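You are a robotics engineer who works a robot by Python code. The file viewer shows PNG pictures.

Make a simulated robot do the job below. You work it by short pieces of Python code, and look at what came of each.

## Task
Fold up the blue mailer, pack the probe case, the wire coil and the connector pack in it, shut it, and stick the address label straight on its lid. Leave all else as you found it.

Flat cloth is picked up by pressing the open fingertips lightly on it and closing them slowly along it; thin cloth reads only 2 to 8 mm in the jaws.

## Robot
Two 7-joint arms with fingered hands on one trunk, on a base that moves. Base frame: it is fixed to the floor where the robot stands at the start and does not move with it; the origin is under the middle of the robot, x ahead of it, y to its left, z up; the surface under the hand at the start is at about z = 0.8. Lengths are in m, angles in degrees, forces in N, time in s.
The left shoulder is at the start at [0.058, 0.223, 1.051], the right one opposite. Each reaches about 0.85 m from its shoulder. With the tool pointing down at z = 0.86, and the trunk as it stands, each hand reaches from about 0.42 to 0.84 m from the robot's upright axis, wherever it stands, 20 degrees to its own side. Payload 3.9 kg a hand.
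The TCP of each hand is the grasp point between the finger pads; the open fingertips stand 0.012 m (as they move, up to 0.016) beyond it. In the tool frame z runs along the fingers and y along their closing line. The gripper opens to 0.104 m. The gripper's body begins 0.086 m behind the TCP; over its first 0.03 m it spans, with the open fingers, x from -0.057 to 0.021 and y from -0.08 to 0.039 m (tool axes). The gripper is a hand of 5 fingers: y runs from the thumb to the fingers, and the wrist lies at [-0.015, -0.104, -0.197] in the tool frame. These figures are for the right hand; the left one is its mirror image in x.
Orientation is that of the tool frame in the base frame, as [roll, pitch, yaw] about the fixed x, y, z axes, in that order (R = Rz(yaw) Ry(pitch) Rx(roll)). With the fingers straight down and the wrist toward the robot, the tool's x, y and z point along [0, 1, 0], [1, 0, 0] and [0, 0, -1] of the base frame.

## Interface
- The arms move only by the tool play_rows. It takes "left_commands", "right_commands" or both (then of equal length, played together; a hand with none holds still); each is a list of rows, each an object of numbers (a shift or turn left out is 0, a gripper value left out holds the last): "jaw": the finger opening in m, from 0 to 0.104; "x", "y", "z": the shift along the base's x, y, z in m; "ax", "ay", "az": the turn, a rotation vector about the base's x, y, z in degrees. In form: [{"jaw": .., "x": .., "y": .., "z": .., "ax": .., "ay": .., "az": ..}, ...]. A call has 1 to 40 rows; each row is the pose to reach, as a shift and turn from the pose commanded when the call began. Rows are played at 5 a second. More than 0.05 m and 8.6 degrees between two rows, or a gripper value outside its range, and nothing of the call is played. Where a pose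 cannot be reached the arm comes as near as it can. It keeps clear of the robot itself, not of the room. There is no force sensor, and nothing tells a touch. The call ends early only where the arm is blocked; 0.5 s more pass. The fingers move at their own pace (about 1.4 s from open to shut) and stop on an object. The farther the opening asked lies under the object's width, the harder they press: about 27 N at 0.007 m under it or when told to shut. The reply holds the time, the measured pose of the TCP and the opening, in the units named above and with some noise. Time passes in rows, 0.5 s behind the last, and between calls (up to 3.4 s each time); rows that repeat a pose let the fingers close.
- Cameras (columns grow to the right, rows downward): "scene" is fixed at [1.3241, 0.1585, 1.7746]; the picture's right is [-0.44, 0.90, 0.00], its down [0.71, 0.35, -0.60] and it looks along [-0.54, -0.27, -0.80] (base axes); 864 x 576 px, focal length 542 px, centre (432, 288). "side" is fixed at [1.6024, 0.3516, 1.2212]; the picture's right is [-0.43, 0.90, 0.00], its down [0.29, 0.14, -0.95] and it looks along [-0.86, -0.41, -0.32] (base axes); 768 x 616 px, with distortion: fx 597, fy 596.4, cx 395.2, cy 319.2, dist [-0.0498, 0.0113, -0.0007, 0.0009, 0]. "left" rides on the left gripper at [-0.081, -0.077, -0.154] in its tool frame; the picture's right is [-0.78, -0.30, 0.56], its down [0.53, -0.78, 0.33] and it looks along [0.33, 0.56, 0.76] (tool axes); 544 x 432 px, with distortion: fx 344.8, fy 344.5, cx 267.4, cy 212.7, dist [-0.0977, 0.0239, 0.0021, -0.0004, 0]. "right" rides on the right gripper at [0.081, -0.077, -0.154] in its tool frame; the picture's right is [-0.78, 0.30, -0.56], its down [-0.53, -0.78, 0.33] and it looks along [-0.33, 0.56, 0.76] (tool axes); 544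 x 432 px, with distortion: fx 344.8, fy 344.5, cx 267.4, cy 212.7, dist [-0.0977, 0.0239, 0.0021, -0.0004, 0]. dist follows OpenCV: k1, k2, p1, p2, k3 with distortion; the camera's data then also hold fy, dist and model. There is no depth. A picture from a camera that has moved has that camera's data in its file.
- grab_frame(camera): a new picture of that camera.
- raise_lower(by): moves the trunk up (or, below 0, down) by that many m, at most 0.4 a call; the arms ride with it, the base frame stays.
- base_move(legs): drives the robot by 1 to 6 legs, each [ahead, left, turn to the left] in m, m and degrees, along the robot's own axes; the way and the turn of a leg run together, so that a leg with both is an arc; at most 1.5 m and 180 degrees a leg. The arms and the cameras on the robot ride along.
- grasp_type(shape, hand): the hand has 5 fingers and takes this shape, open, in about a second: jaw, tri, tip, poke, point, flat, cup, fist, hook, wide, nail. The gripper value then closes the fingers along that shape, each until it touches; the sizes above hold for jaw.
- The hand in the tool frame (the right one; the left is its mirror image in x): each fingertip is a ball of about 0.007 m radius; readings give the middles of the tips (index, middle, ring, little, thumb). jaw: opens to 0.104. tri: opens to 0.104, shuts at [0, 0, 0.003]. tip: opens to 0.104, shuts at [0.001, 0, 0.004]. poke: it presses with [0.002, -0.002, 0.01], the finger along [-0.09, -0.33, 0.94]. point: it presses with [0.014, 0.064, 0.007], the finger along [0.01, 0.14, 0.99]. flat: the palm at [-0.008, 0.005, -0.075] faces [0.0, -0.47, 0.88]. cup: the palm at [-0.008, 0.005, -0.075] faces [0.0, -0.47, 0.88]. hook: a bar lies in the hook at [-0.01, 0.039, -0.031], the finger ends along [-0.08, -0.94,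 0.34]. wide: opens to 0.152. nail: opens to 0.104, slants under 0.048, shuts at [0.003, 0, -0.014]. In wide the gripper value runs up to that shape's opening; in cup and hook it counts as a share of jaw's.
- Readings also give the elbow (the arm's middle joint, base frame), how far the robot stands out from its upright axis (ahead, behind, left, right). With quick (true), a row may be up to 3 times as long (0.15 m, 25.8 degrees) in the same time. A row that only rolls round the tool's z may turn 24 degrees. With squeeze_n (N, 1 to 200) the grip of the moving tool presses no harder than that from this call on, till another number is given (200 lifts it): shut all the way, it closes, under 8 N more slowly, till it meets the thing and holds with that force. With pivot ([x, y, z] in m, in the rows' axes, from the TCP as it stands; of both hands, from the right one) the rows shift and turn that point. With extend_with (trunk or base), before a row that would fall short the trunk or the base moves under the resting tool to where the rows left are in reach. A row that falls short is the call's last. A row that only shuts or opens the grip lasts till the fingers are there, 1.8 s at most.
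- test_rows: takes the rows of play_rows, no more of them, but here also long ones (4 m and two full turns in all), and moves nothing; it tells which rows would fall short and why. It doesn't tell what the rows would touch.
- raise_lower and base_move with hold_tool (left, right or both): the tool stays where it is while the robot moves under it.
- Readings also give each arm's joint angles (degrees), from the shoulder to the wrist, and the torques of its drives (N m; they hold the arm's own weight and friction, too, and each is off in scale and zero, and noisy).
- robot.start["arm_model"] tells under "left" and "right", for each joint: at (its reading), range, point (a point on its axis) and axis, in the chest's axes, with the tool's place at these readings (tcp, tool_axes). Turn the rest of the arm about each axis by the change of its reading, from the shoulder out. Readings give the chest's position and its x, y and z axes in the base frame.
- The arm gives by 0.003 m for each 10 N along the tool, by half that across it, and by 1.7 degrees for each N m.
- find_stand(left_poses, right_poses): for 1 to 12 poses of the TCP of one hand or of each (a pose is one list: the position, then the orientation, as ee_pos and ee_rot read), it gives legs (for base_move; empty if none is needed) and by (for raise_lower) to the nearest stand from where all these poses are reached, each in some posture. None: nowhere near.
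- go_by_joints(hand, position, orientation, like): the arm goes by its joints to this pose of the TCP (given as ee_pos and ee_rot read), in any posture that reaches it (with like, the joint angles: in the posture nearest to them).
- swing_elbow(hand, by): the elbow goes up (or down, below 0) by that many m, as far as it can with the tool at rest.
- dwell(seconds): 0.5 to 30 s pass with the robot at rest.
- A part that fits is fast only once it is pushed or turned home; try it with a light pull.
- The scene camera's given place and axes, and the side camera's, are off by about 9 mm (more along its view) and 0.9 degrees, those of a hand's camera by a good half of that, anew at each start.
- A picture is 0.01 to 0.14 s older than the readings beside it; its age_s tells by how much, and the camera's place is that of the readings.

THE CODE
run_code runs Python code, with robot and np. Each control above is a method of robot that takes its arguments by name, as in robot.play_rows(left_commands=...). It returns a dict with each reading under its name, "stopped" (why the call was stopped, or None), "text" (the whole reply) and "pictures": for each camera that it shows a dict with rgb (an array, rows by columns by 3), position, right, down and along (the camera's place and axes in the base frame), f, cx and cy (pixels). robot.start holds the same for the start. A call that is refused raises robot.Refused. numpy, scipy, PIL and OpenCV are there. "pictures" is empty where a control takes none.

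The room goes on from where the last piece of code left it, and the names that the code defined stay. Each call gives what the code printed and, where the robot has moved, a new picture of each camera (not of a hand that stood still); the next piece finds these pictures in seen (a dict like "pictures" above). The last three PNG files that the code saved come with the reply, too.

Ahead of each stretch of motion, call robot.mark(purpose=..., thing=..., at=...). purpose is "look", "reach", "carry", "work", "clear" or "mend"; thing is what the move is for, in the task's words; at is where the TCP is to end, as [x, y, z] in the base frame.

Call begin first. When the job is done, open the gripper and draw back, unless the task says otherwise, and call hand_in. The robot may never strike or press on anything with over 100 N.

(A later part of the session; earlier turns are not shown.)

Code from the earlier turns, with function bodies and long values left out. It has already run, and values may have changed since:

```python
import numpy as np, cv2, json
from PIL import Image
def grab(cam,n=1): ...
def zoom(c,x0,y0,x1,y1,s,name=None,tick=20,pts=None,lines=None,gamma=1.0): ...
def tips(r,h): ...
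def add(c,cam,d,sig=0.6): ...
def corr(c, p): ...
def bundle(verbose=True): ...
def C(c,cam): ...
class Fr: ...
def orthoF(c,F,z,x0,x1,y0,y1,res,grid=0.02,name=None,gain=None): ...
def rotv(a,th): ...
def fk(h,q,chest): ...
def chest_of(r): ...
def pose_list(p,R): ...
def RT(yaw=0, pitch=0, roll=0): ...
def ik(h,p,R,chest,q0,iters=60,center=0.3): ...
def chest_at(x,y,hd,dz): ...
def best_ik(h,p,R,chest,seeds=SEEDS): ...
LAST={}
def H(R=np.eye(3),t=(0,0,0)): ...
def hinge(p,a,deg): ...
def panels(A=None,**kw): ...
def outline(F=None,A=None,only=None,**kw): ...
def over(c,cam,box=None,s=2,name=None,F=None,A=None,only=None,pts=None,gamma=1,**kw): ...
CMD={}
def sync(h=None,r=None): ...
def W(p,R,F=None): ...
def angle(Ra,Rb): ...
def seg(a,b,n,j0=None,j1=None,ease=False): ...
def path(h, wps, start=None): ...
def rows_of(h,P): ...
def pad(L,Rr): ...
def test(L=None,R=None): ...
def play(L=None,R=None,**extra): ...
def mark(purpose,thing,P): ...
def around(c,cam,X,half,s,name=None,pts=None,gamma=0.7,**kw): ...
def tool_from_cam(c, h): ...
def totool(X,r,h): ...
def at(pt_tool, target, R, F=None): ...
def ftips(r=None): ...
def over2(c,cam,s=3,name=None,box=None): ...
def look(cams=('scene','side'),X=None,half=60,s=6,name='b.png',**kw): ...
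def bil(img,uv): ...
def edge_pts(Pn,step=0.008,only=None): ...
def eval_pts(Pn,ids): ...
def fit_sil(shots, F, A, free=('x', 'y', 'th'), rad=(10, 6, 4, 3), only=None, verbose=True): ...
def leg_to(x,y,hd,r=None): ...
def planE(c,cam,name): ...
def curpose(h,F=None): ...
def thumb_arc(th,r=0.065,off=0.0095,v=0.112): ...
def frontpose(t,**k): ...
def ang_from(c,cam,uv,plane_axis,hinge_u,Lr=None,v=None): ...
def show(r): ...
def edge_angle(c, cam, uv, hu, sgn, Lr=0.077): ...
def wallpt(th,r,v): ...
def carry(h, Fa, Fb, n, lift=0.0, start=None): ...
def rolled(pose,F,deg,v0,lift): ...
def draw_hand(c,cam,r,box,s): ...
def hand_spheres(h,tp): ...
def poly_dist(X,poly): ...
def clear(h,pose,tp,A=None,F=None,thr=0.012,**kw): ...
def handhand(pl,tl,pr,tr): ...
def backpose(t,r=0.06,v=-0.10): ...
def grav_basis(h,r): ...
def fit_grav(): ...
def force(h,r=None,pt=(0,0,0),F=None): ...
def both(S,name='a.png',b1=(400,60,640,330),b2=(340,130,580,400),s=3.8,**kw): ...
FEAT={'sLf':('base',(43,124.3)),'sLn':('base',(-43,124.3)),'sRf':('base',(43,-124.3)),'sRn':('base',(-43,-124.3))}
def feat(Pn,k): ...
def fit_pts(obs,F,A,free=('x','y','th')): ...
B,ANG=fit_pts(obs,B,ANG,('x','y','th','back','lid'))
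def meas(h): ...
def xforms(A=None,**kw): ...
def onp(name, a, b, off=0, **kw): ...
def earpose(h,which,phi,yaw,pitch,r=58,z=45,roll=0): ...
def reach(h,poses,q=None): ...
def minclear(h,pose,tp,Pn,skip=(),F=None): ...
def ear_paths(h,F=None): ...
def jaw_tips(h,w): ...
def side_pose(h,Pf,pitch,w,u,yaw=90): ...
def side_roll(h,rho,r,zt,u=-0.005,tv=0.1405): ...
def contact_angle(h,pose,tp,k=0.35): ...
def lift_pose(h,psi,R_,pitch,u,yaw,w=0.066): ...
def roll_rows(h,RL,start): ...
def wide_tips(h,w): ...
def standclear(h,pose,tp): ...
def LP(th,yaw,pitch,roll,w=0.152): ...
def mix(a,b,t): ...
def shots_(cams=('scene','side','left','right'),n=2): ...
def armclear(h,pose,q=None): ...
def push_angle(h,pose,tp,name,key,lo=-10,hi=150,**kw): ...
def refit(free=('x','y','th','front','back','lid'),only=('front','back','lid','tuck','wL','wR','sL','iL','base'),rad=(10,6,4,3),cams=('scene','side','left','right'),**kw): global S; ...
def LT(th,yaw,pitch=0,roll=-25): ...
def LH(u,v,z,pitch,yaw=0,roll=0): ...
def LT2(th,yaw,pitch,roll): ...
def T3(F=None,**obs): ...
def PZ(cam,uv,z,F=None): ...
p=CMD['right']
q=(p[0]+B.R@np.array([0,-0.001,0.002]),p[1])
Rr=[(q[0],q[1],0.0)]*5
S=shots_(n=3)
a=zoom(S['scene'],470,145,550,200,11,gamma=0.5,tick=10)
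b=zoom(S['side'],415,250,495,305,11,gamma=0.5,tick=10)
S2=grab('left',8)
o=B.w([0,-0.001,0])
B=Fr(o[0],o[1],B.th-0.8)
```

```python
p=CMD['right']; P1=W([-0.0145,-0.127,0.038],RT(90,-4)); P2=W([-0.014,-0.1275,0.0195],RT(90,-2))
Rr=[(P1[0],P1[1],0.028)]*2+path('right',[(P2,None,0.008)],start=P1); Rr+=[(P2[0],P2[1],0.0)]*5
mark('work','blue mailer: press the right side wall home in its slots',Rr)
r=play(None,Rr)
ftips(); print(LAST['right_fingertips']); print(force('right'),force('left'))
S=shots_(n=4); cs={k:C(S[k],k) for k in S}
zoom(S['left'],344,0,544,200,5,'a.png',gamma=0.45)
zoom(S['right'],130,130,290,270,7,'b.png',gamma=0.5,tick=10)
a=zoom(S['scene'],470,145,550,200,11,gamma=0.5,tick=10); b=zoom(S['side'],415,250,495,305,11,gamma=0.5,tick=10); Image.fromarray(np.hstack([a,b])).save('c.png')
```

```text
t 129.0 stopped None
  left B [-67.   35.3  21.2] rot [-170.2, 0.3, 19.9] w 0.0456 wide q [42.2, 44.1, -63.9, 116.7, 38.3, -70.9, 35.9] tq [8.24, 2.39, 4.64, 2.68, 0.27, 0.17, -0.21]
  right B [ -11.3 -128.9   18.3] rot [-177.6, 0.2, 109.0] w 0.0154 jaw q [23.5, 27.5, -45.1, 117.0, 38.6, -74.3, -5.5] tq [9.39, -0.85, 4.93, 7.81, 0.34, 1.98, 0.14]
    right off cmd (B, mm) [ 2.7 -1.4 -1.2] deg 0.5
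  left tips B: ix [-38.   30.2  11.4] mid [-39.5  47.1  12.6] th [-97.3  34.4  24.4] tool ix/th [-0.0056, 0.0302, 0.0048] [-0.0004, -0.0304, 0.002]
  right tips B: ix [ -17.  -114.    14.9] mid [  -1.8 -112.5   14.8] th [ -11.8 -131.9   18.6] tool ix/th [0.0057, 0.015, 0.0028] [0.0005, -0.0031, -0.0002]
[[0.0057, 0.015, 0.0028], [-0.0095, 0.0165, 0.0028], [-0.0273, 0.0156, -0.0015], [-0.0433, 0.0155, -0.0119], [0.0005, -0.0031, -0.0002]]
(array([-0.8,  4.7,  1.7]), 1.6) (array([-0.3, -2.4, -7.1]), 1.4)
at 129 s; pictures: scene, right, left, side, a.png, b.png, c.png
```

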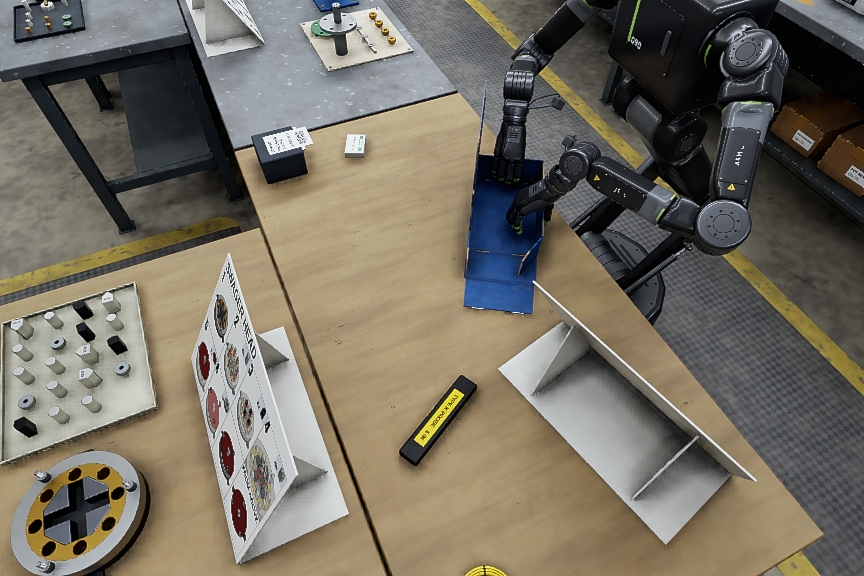

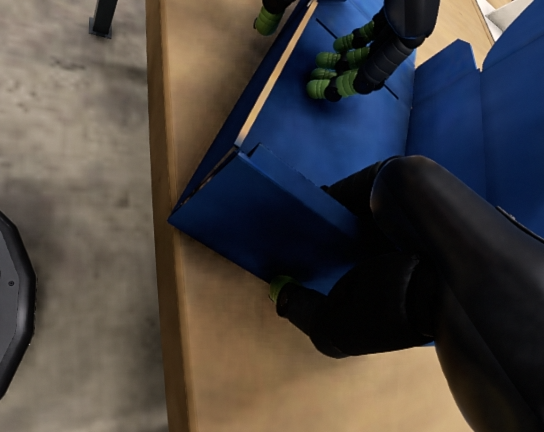

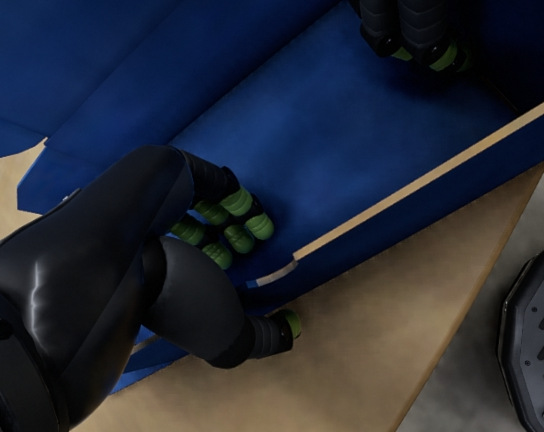

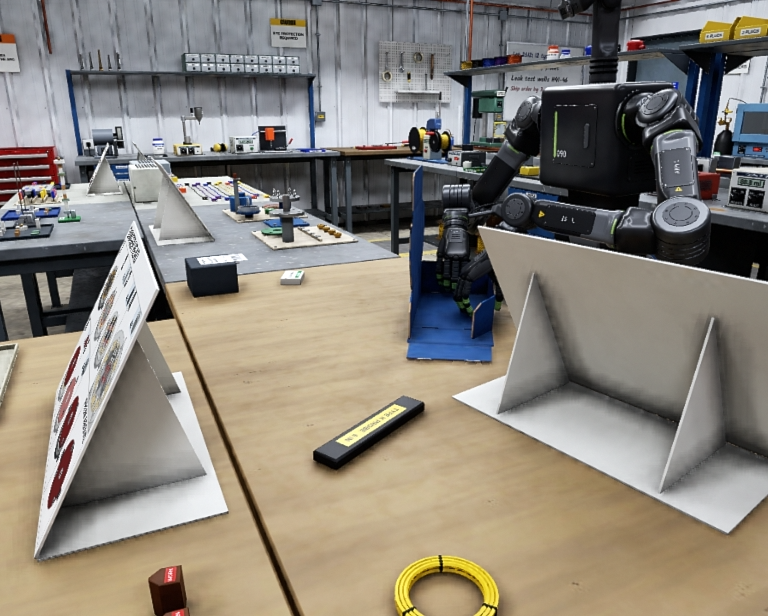

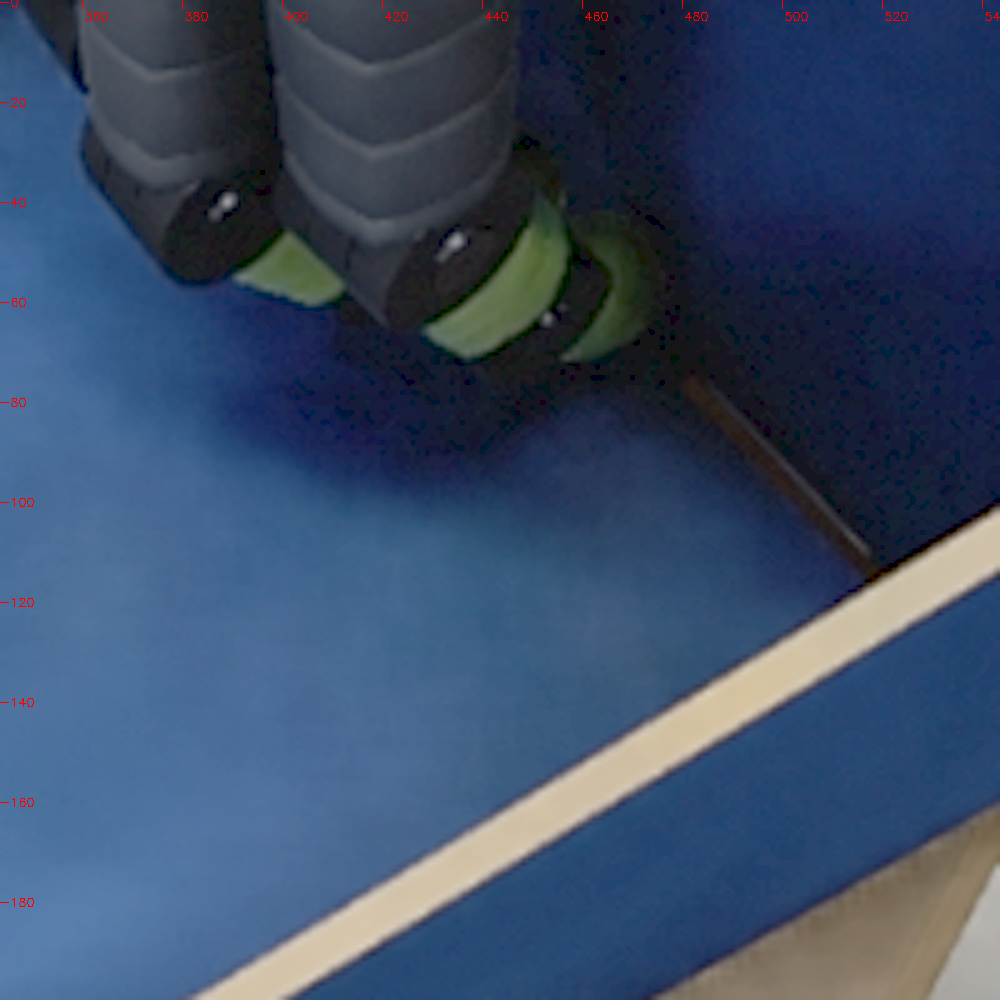

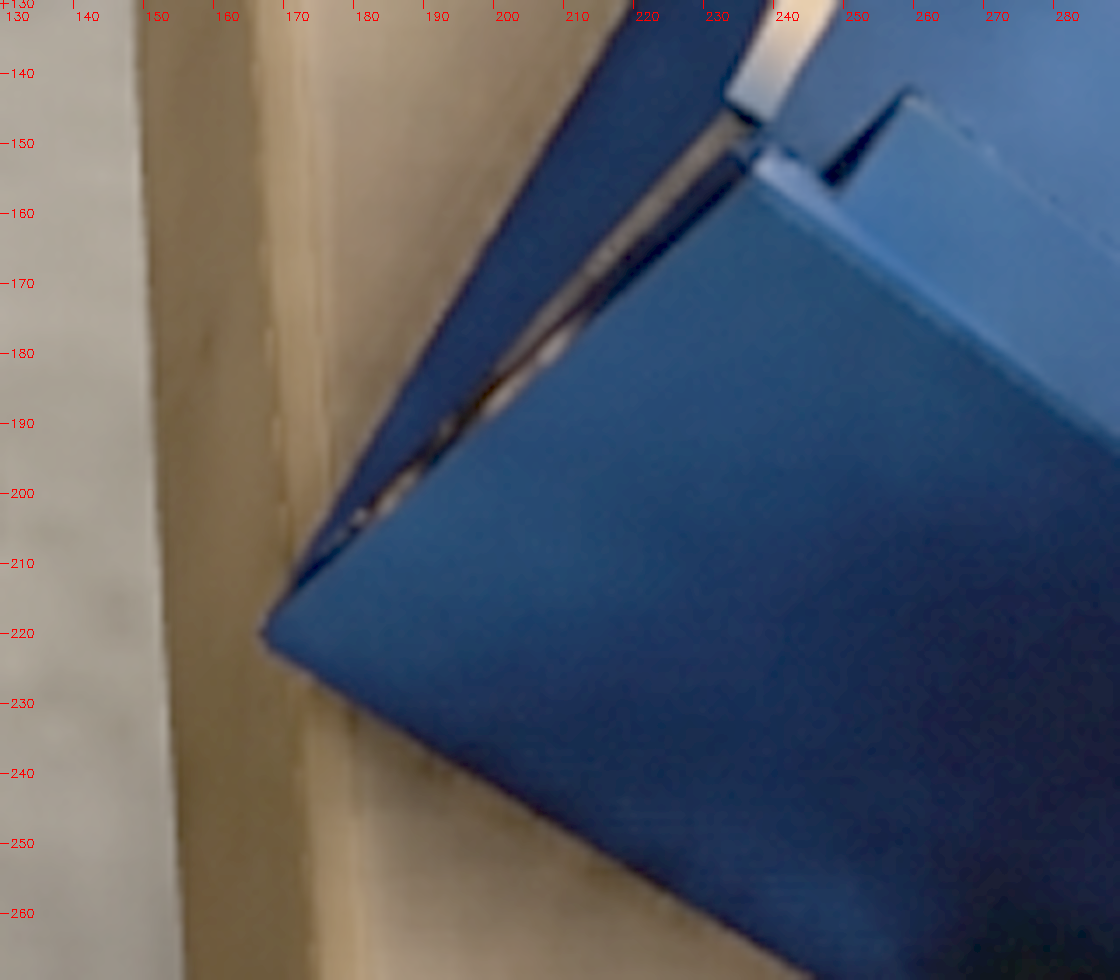

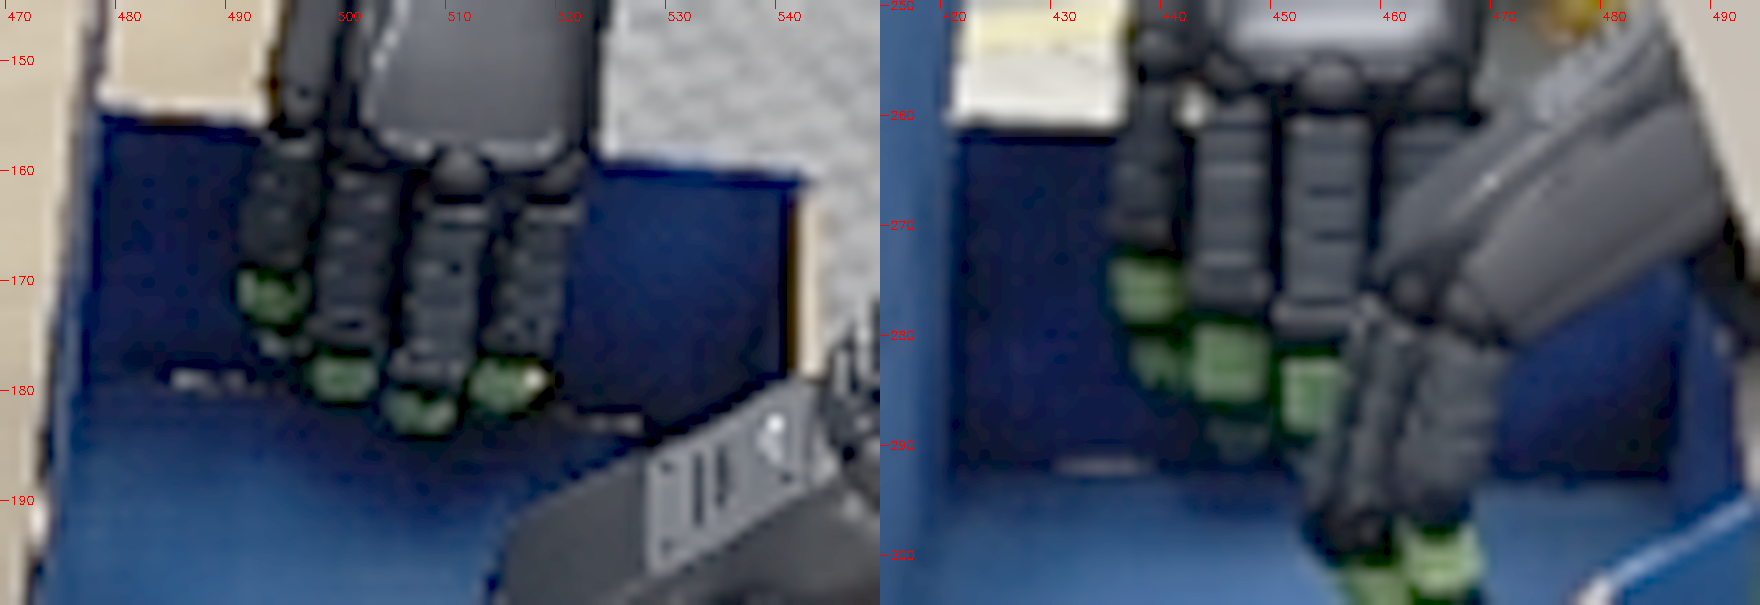

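```python
ANG.update(rR=180,front=90,back=90,lid=0,efL=47)
F2,A2=refit(free=('x','y','th'),only=('sL','iL','base','sR'),rad=(10,6,4,3))
B=F2
F2,A2=refit(free=('back','lid','front','efL','ebL','wL','wR','tuck'),only=('front','back','lid','tuck','wL','wR','efL','ebL'),rad=(6,4,3))
over(S['left'],'left',None,2,'a.png',F=F2,A=A2,gamma=0.5)
over(S['right'],'right',None,2,'b.png',F=F2,A=A2,gamma=0.55)
both(S,'c.png',b1=(420,60,640,330),b2=(350,130,580,400),F=F2,A=A2,gamma=0.6)
```

```text
fit {'x': np.float64(0.3918), 'y': np.float64(-0.0962), 'th': np.float64(-69.8259)} n 149 med 0.5
E [0.1349 0.044 ] -31.5 shift in B [2.6 7.8] 1.2
fit {'back': np.float64(89.8563), 'lid': np.float64(0.2858), 'front': np.float64(75.9722), 'efL': np.float64(39.7022), 'ebL': np.float64(2.0243), 'wL': np.float64(0.0762), 'wR': np.float64(10.5537), 'tuck': np.float64(2.7172)} n 210 med 0.72
E [0.1349 0.044 ] -31.5 shift in B [0. 0.] 0.0
at 129 s; pictures: a.png, b.png, c.png
```

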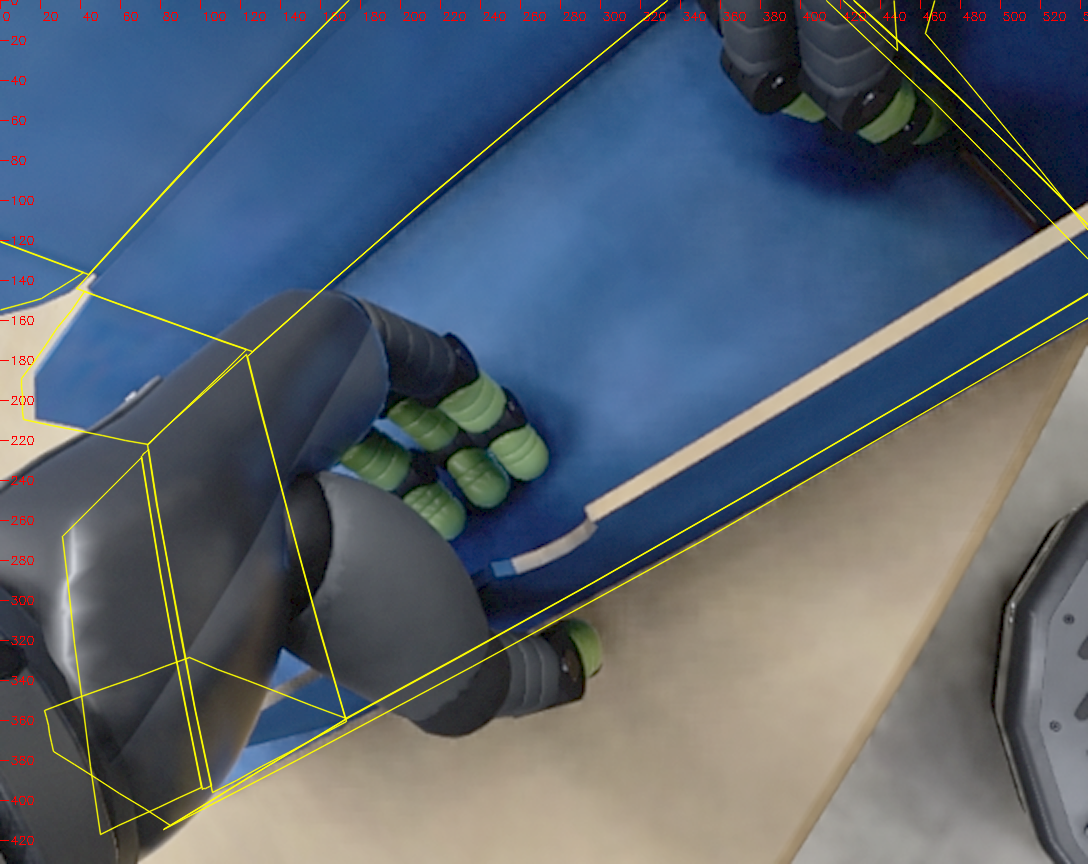

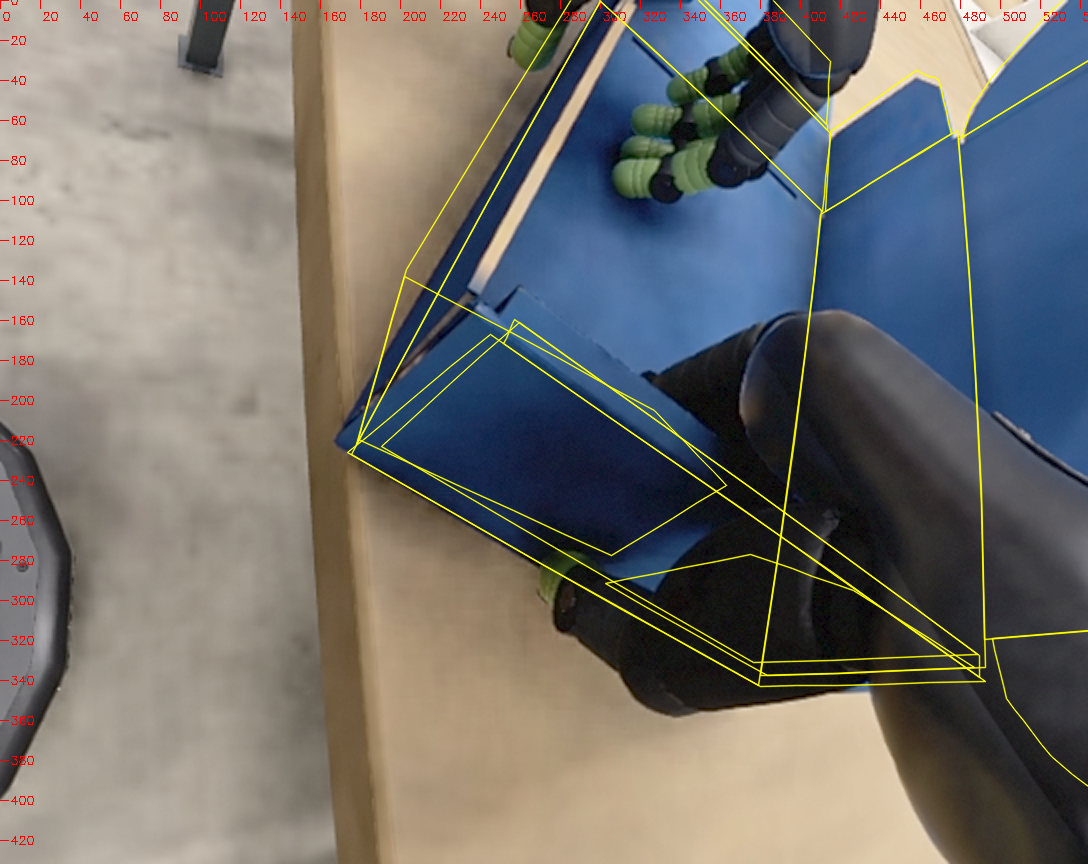

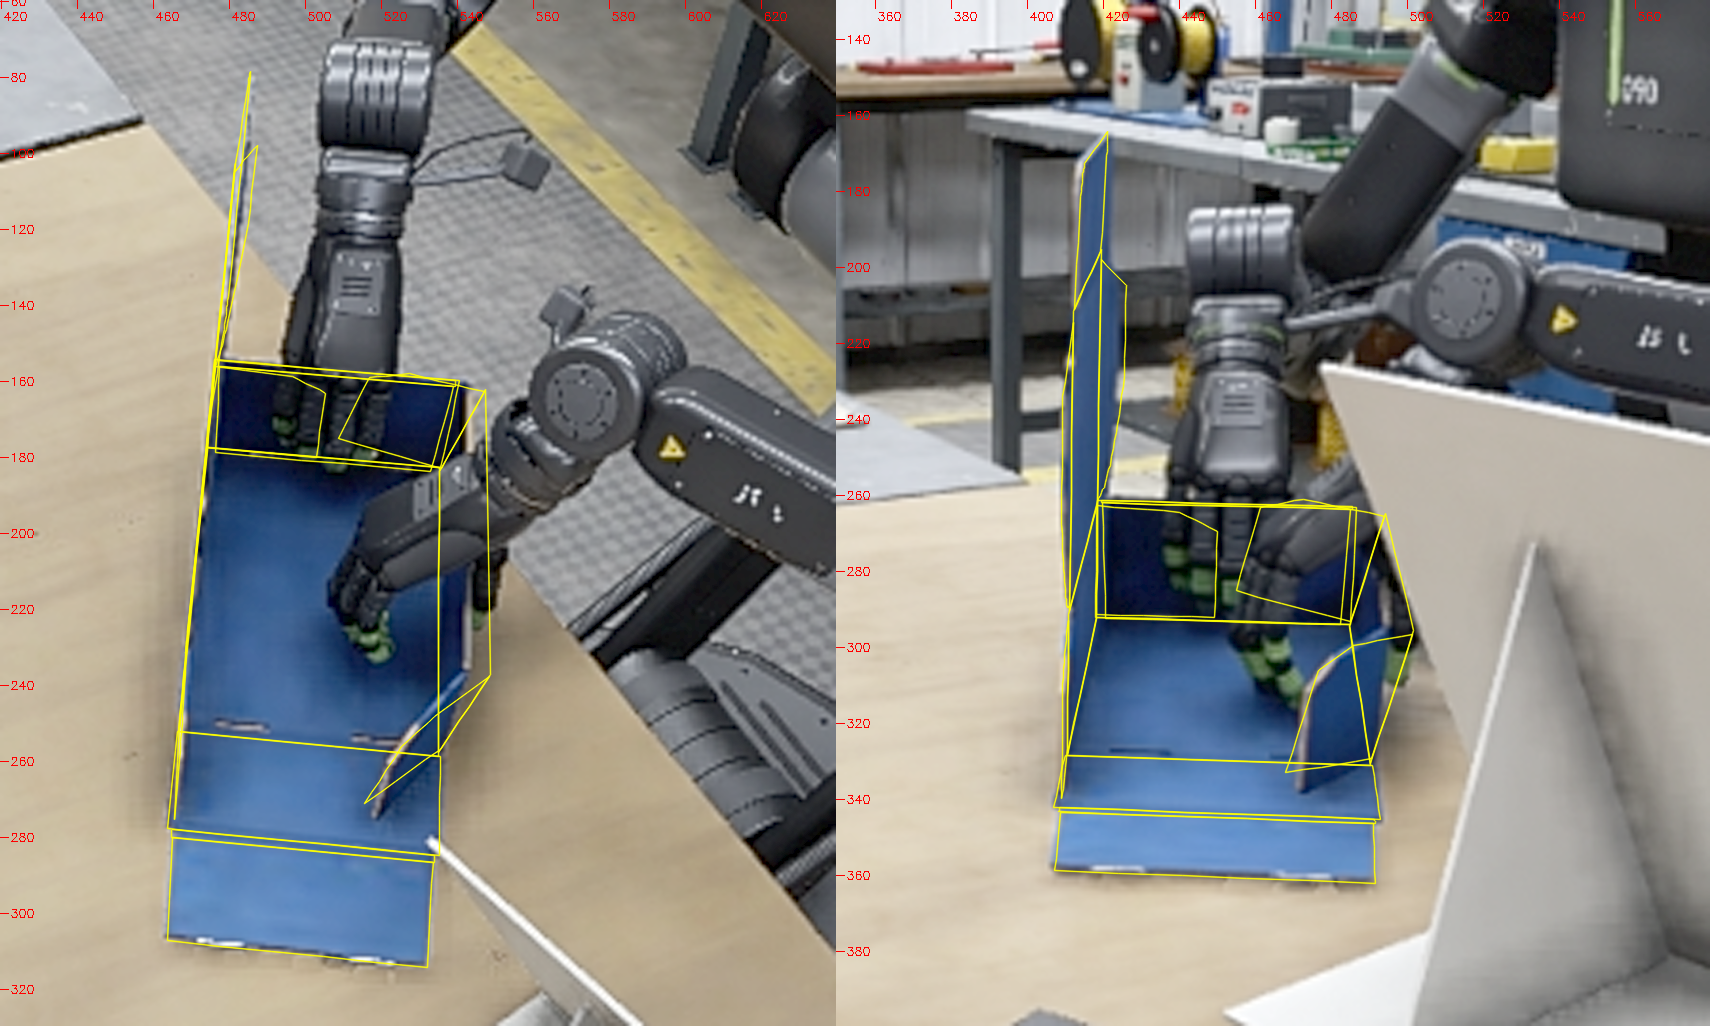

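```python
o=B.w([-0.0025,0,0]); B=Fr(o[0],o[1],B.th); ANG.update(efL=34,ebL=1)
w_=0.075; te=jaw_tips('left',w_)
def LI(ix,yaw,pitch=0,roll=-25): return at(te[0],np.array(ix)/1000,RT(yaw,pitch,roll))
K=[((102,224,62),0),((97,192,55),-8),((72,184,53),-14),((48,171,52),-22),((30,159,52),-25),((33,150,51),-15),((42,135,50),-3),((45,118,50),3),((45,103,50),4),((45,100,50),4)]
q=None
for ix,y in K:
    P=LI(ix,y); T_=B.l(P[0]+te@P[1].T)*1000
    rr,q=reach('left',[P],None if q is None else list(q))
    print(ix,y,'th',np.round(T_[4]),'B',push_angle('left',P,te,'ebL','ebL',hi=170),'F',push_angle('left',P,te,'efL','efL',hi=170),clear('left',P,te,efL=179,ebL=179),standclear('left',P,te),rr,armclear('left',P,q)[0])
```

```text
(102, 224, 62) 0 th [ 13. 229.  60.] B None F None  stand:wrist:13 [(0, 52)] 14
(97, 192, 55) -8 th [  9. 210.  53.] B (np.float64(-7.0), 'ixT', array([ 97., 192.,  55.])) F None  stand:wrist:24 [(0, 49)] 24
(72, 184, 53) -14 th [-13. 211.  51.] B (np.float64(17.0), 'ixT', array([ 72., 184.,  53.])) F None  stand:wrist:17 [(0, 45)] 18
(48, 171, 52) -22 th [-33. 209.  50.] B (np.float64(46.0), 'ixT', array([ 48., 171.,  52.])) F None  stand:wrist:14 [(0, 40)] 16
(30, 159, 52) -25 th [-49. 202.  50.] B (np.float64(67.0), 'ixT', array([ 30., 159.,  52.])) F (np.float64(29.0), 'thT', array([-49., 202.,  50.]))  stand:wrist:21 [(0, 39)] 24
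(33, 150, 51) -15 th [-52. 178.  49.] B (np.float64(74.0), 'ixT', array([ 33., 150.,  51.])) F (np.float64(39.0), 'thT', array([-52., 178.,  49.]))  stand:wrist:50 [(0, 49)] 54
(42, 135, 50) -3 th [-47. 145.  48.] B (np.float64(92.0), 'ixT', array([ 42., 135.,  50.])) F (np.float64(77.0), 'thT', array([-47., 145.,  48.]))  stand:wrist:91 [(0, 60)] 95
(45, 118, 50) 3 th [-45. 119.  48.] B (np.float64(118.0), 'ixT', array([ 45., 118.,  50.])) F (np.float64(118.0), 'thT', array([-45., 119.,  48.]))  stand:wrist:122 [(0, 53)] 126
(45, 103, 50) 4 th [-45. 102.  48.] B (np.float64(136.0), 'ixT', array([ 45., 103.,  50.])) F (np.float64(137.0), 'thT', array([-45., 102.,  48.]))  stand:wrist:138 [(0, 49)] 142
(45, 100, 50) 4 th [-45.  99.  48.] B (np.float64(139.0), 'ix', array([ 47., 103.,  56.])) F (np.float64(140.0), 'thT', array([-45.,  99.,  48.]))  stand:wrist:141 [(0, 49)] 144
at 129 s; pictures: none, as the robot has not moved
```

```python
K=[((101,222,62),2,-13),((97,193,55),-6,-14),((72,184,53),-13,-12),((48,171,52),-21,-10),((30,159,52),-25,-10),((33,150,51),-15,-14),((42,135,50),-3,-20),((45,118,50),3,-24),((45,103,50),4,-25)]
q=None
for ix,y,ro in K:
    P=LI(ix,y,0,ro); T_=B.l(P[0]+te@P[1].T)*1000
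    rr,q=reach('left',[P],None if q is None else list(q))
    print(ix,y,'th',np.round(T_[4]),'B',push_angle('left',P,te,'ebL','ebL',hi=170),'F',push_angle('left',P,te,'efL','efL',hi=170),clear('left',P,te,efL=179,ebL=179,thr=0.025),standclear('left',P,te),rr,armclear('left',P,q)[0])
p0=CMD['left']; print(curpose('left')[0])
A1=(p0[0]+B.R@np.array([-0.002,0,0.012]),p0[1]); A2_=W([-0.072,0.04,0.062],RT(0,-8,-2)); A3=W([-0.052,0.10,0.10],RT(1,-4,-6)); A4=W([0.01,0.205,0.095],RT(2,-1,-10))
L=path('left',[(A1,None,0.008),(A2_,None,0.02),(A3,None,0.03),(A4,None,0.035)]+[(LI(ix,y,0,ro),None,0.018,6) for ix,y,ro in K])
L[0]=(L[0][0],L[0][1],w_)
for i,p in enumerate(L[:16]): print(i,np.round(B.l(p[0])*1000),clear('left',p,te,thr=0.016),standclear('left',p,te))
print(len(L))
```

```text
(101, 222, 62) 2 th [ 11. 224.  62.] B None F None  stand:wrist:61 [(0, 61)] 63
(97, 193, 55) -6 th [  9. 208.  55.] B (np.float64(-7.0), 'ixT', array([ 97., 193.,  55.])) F None wL:palm:14 stand:wrist:64 [(0, 58)] 65
(72, 184, 53) -13 th [-14. 209.  53.] B (np.float64(17.0), 'ixT', array([ 72., 184.,  53.])) F None wL:ix:15 stand:wrist:63 [(0, 56)] 65
(48, 171, 52) -21 th [-34. 208.  52.] B (np.float64(46.0), 'ixT', array([ 48., 171.,  52.])) F None wL:mid:21 stand:wrist:67 [(0, 53)] 70
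(30, 159, 52) -25 th [-49. 202.  52.] B (np.float64(67.0), 'ixT', array([ 30., 159.,  52.])) F (np.float64(29.0), 'thT', array([-49., 202.,  52.]))  stand:wrist:72 [(0, 52)] 76
(33, 150, 51) -15 th [-52. 178.  51.] B (np.float64(74.0), 'ixT', array([ 33., 150.,  51.])) F (np.float64(39.0), 'thT', array([-52., 178.,  51.])) wL:mid:25 stand:wrist:88 [(0, 56)] 92
(42, 135, 50) -3 th [-47. 145.  49.] B (np.float64(92.0), 'ixT', array([ 42., 135.,  50.])) F (np.float64(77.0), 'thT', array([-47., 145.,  49.])) wL:mid:20 stand:wrist:108 [(0, 56)] 112
(45, 118, 50) 3 th [-45. 119.  49.] B (np.float64(118.0), 'ixT', array([ 45., 118.,  50.])) F (np.float64(118.0), 'thT', array([-45., 119.,  49.])) front:th:24 back:mid:19 lid:ix:23 efL:th:24 ebL:mid:19 wL:mid:17 stand:wrist:125 [(0, 52)] 129
(45, 103, 50) 4 th [-45. 102.  48.] B (np.float64(136.0), 'ixT', array([ 45., 103.,  50.])) F (np.float64(137.0), 'thT', array([-45., 102.,  48.])) front:th:24 back:mid:14 lid:mid:18 efL:th:24 ebL:mid:14 wL:mid:15 stand:wrist:138 [(0, 49)] 142
[-0.06688825  0.02546201  0.01850894]
0 [-68.  25.  25.] base:midT:2 front:th:6 table:midT:5 stand:lit:256
1 [-69.  25.  31.] base:midT:8 front:th:10 table:midT:11 stand:lit:257
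2 [-70.  33.  46.]  stand:litT:252
3 [-72.  40.  62.]  stand:litT:248
4 [-65.  60.  75.]  stand:palm:237
5 [-59.  80.  87.]  stand:palm:220
6 [-52. 100. 100.]  stand:palm:203
7 [-37. 126.  99.] front:thT:11 efL:thT:13 stand:palm:180
8 [-21. 153.  97.] efL:thT:13 stand:palm:158
9 [ -5. 179.  96.] efL:thT:13 stand:ring_:134
10 [ 10. 205.  95.]  stand:ring_:108
11 [ 22. 210.  87.]  stand:wrist:97
12 [ 33. 216.  79.] ebL:ixT:8 stand:wrist:84
13 [ 45. 221.  72.] ebL:ixT:9 stand:wrist:72
14 [ 57. 227.  64.]  stand:wrist:61
15 [ 55. 215.  60.] ebL:ixT:11 stand:wrist:63
31
at 129 s; pictures: none, as the robot has not moved
```

```python
K[0]=((101,226,62),2,-13)
A4=W([0.01,0.212,0.097],RT(2,-1,-10))
La=path('left',[(A1,None,0.008),(A2_,None,0.02),(A3,None,0.03),(A4,None,0.035),(LI(K[0][0],K[0][1],0,K[0][2]),None,0.02)])
La[0]=(La[0][0],La[0][1],w_)
Lb=path('left',[(LI(ix,y,0,ro),None,0.018,6) for ix,y,ro in K[1:-1]]+[(LI(K[-1][0],K[-1][1],0,K[-1][2]),None,0.008)],start=La[-1][:2])
Lb+=[Lb[-1]]; Lb+=path('left',[(LI((43,150,52),2,0,-22),None,0.017)],start=Lb[-1][:2])
p=CMD['right']; Rr=seg(p,(p[0]+[0,0,-0.003]+B.R@np.array([0,0.001,0]),p[1]),2)
print(len(La),len(Lb))
mark('work','blue mailer: fold both left ears in',Lb)
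r=play(La+Lb,Rr)
ftips(); print(force('right'),force('left'))
ANG.update(efL=92,ebL=92)
S=shots_(); cs={k:C(S[k],k) for k in S}
over(S['left'],'left',None,2,'a.png',gamma=0.5)
both(S,'c.png',b1=(420,60,640,330),b2=(350,130,580,400),gamma=0.6)
```

```text
15 21
t 136.7 stopped None
  left B [ -3.6 157.2  53.7] rot [-179.7, 22.4, 22.2] w 0.0749 wide q [42.4, 48.4, -46.7, 87.8, 81.5, -52.9, 0.0] tq [13.63, 6.59, 7.88, 3.01, 0.31, 0.54, -0.18]
  right B [ -15.8 -133.6   18.9] rot [-178.1, 0.2, 109.1] w 0.0107 jaw q [23.5, 27.2, -45.3, 116.9, 38.3, -74.0, -5.5] tq [7.5, 1.65, 3.83, 5.29, -0.02, 0.86, 0.07]
    left off cmd (B, mm) [-2.3  2.1  0.8] deg 0.5
    right off cmd (B, mm) [1.2 0.3 2.4] deg 0.3
  left tips B: ix [ 40.1 150.7  52.3] mid [ 42.  167.6  45.1] th [-49.5 154.7  50.8] tool ix/th [-0.0069, 0.0434, 0.0041] [0.0003, -0.046, 0.0033]
  right tips B: ix [ -21.2 -120.9   15. ] mid [  -4.  -120.4   15.7] th [ -14.7 -139.6   16.9] tool ix/th [0.0057, 0.0128, 0.0035] [-0.0012, -0.0059, 0.0022]
(array([ 0.2,  1.9, -4.4]), 1.3) (array([ 0.2, -0.8, -0.4]), 1.5)
at 137 s; pictures: scene, right, left, side, a.png, c.png
```

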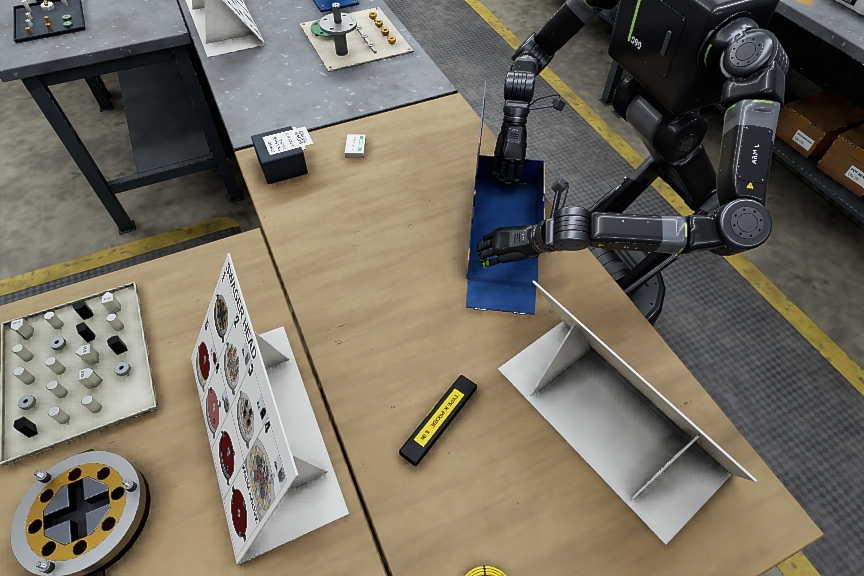

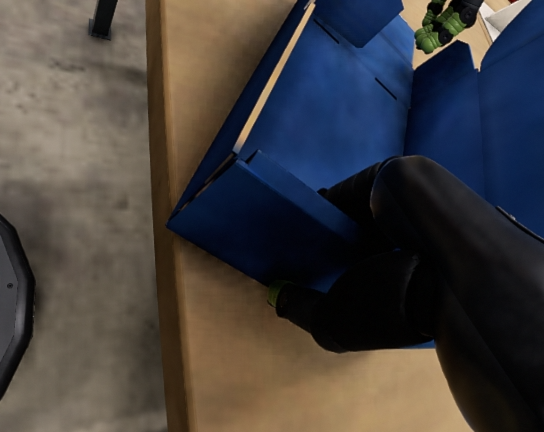

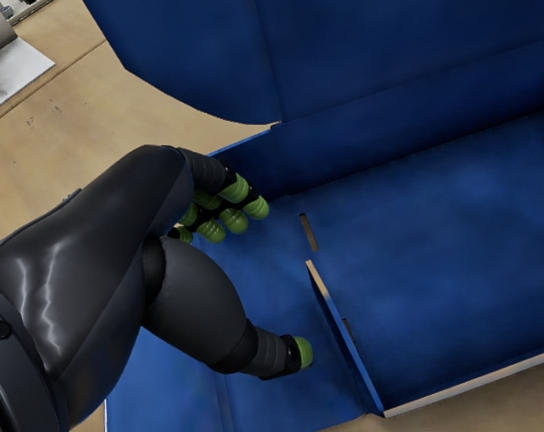

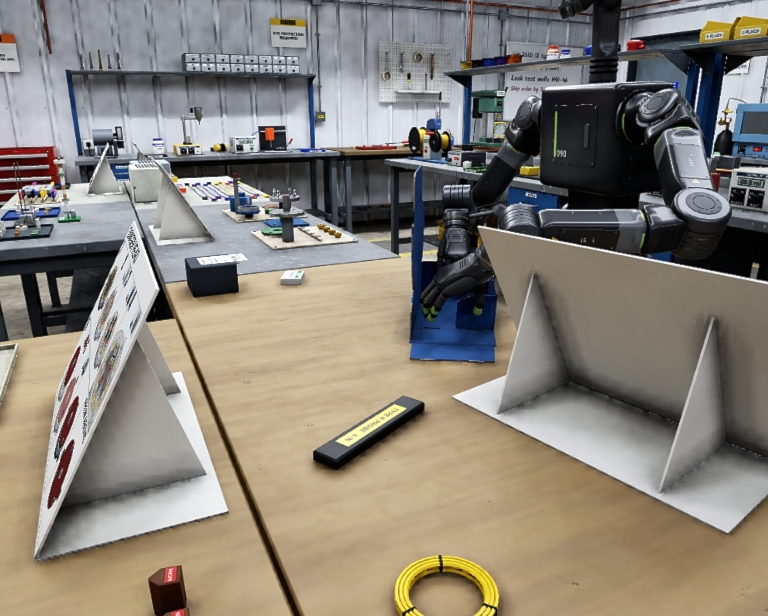

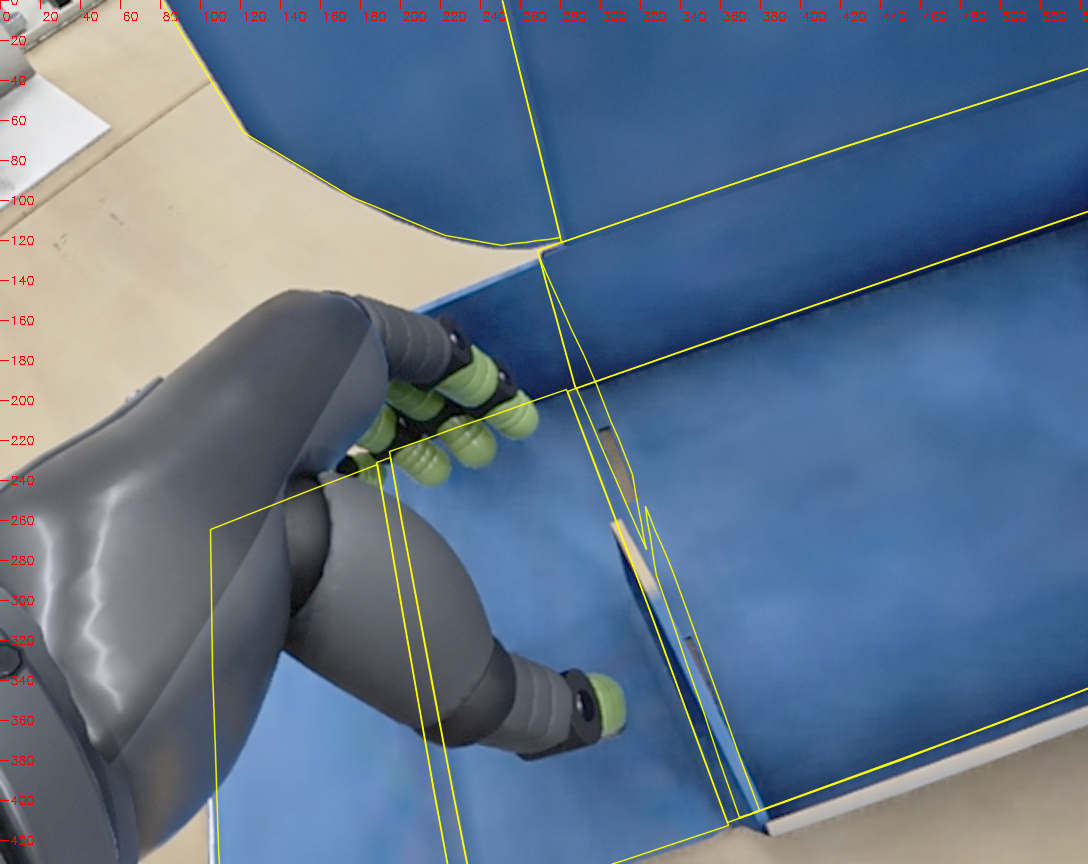

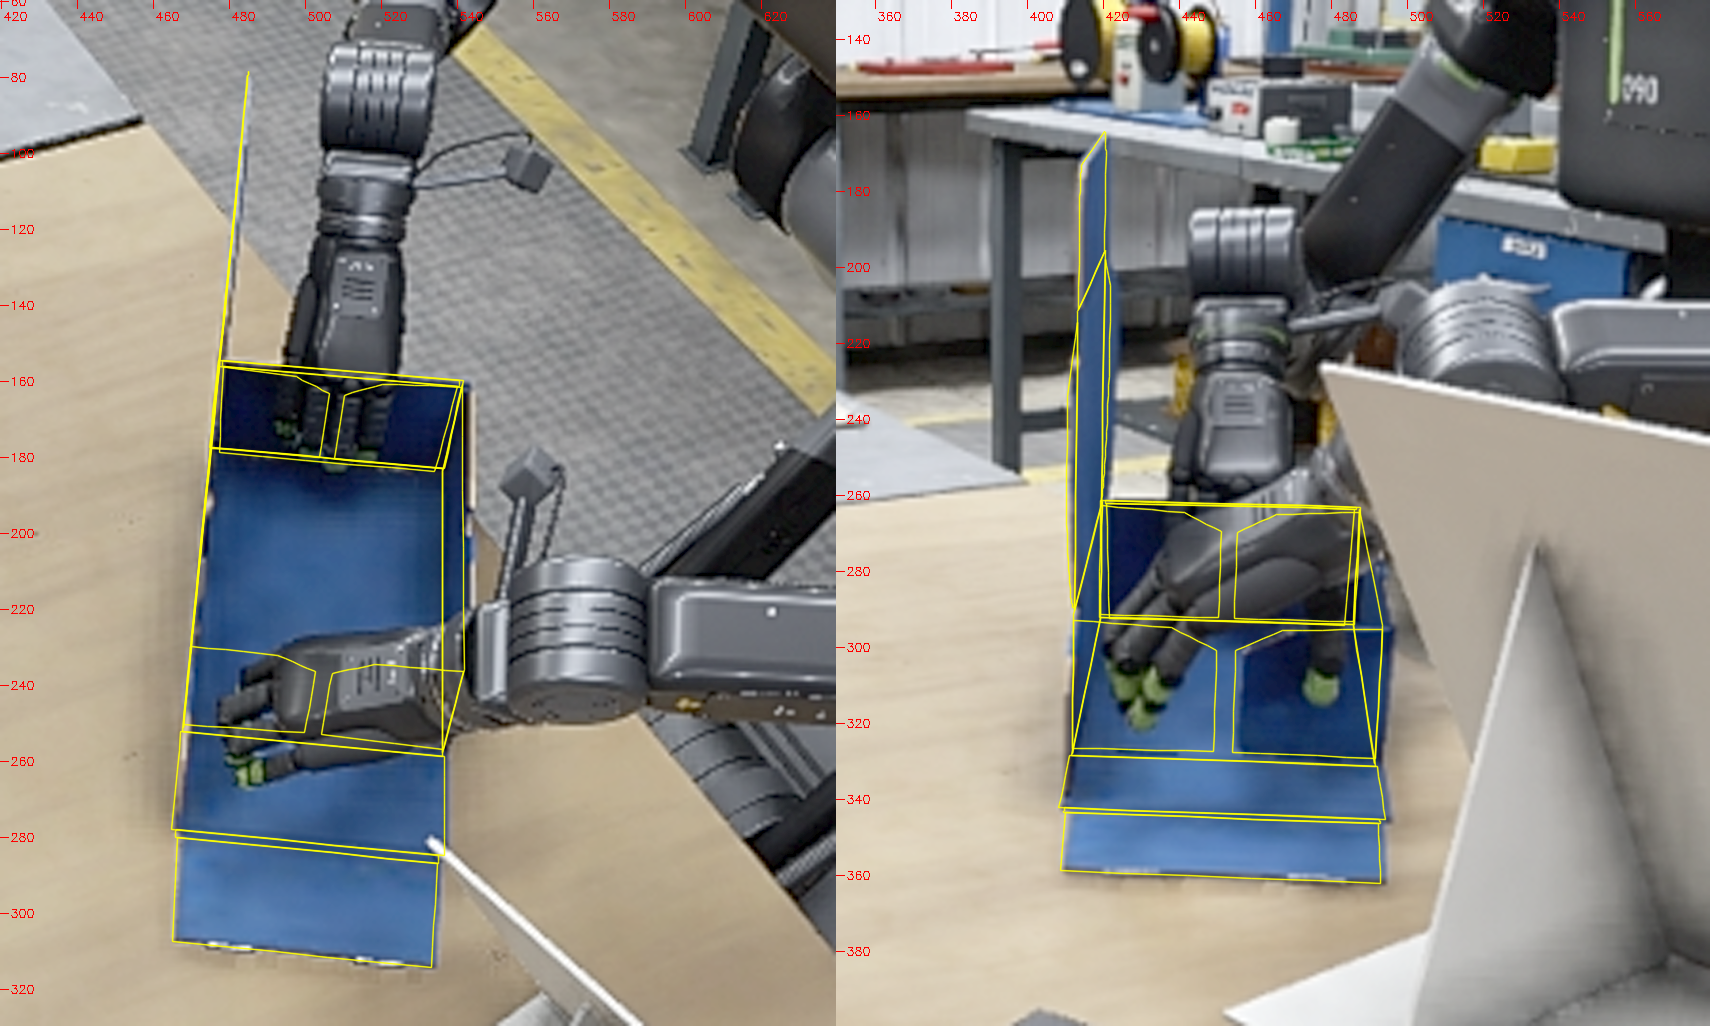

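```python
F2,A2=refit(free=('x','y','th'),only=('sL','iL','base','sR'),rad=(6,4,3))
o=F2.w([-0.002,0,0]); B=Fr(o[0],o[1],F2.th); ANG.update(efL=85,ebL=0,front=87)
te=np.array(LAST['left_fingertips'])
K=[((48,205,52),2,-18),((70,226,50),3,-16),((104,226,50),3,-16),((103,183,49),-1,-19),((78,178,49),-4,-18),((56,166,49),-6,-18),((45,150,49),-6,-19),((42,134,49),-4,-21),((45,118,49),0,-24),((45,106,49),1,-25)]
q=None
for ix,y,ro in K:
    P=LI(ix,y,0,ro); T_=B.l(P[0]+te@P[1].T)*1000
    rr,q=reach('left',[P],None if q is None else list(q))
    print(ix,y,'th',np.round(T_[4]),'B',push_angle('left',P,te,'ebL','ebL',hi=170),'F',push_angle('left',P,te,'efL','efL',hi=170,lo=80),clear('left',P,te,efL=179,ebL=179,thr=0.02),standclear('left',P,te),rr,armclear('left',P,q)[0])
over(S['left'],'left',None,2,'a.png',gamma=0.5)
```

```text
fit {'x': np.float64(0.3907), 'y': np.float64(-0.0898), 'th': np.float64(-70.2148)} n 189 med 0.43
E [0.1301 0.0482] -31.9 shift in B [-3.9  1.1] -0.4
(48, 205, 52) 2 th [-42. 209.  51.] B (np.float64(26.0), 'ixT', array([ 48., 205.,  52.])) F None  stand:wrist:65 [(0, 59)] 71
(70, 226, 50) 3 th [-20. 228.  49.] B None F None  stand:wrist:48 [(0, 59)] 53
(104, 226, 50) 3 th [ 14. 228.  49.] B None F None  stand:wrist:43 [(0, 58)] 45
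(103, 183, 49) -1 th [ 14. 192.  47.] B None F None wL:palm:14 stand:wrist:64 [(0, 57)] 65
(78, 178, 49) -4 th [-11. 191.  48.] B (np.float64(13.0), 'ixT', array([ 78., 178.,  49.])) F None wL:ix:16 stand:wrist:65 [(0, 56)] 68
(56, 166, 49) -6 th [-32. 182.  48.] B (np.float64(44.0), 'ixT', array([ 56., 166.,  49.])) F None  stand:wrist:74 [(0, 56)] 78
(45, 150, 49) -6 th [-43. 166.  47.] B (np.float64(70.0), 'ixT', array([ 45., 150.,  49.])) F None  stand:wrist:88 [(0, 57)] 92
(42, 134, 49) -4 th [-47. 147.  47.] B (np.float64(93.0), 'ixT', array([ 42., 134.,  49.])) F None wL:mid:19 stand:wrist:101 [(0, 57)] 105
(45, 118, 49) 0 th [-44. 125.  47.] B (np.float64(118.0), 'ixT', array([ 45., 118.,  49.])) F (np.float64(108.0), 'thT', array([-44., 125.,  47.])) back:mid:17 ebL:mid:17 wL:mid:15 stand:wrist:115 [(0, 54)] 119
(45, 106, 49) 1 th [-45. 111.  47.] B (np.float64(133.0), 'ixT', array([ 45., 106.,  49.])) F (np.float64(125.0), 'thT', array([-45., 111.,  47.])) back:mid:12 lid:mid:18 ebL:mid:12 wL:mid:13 stand:wrist:125 [(0, 52)] 129
at 137 s; pictures: a.png
```

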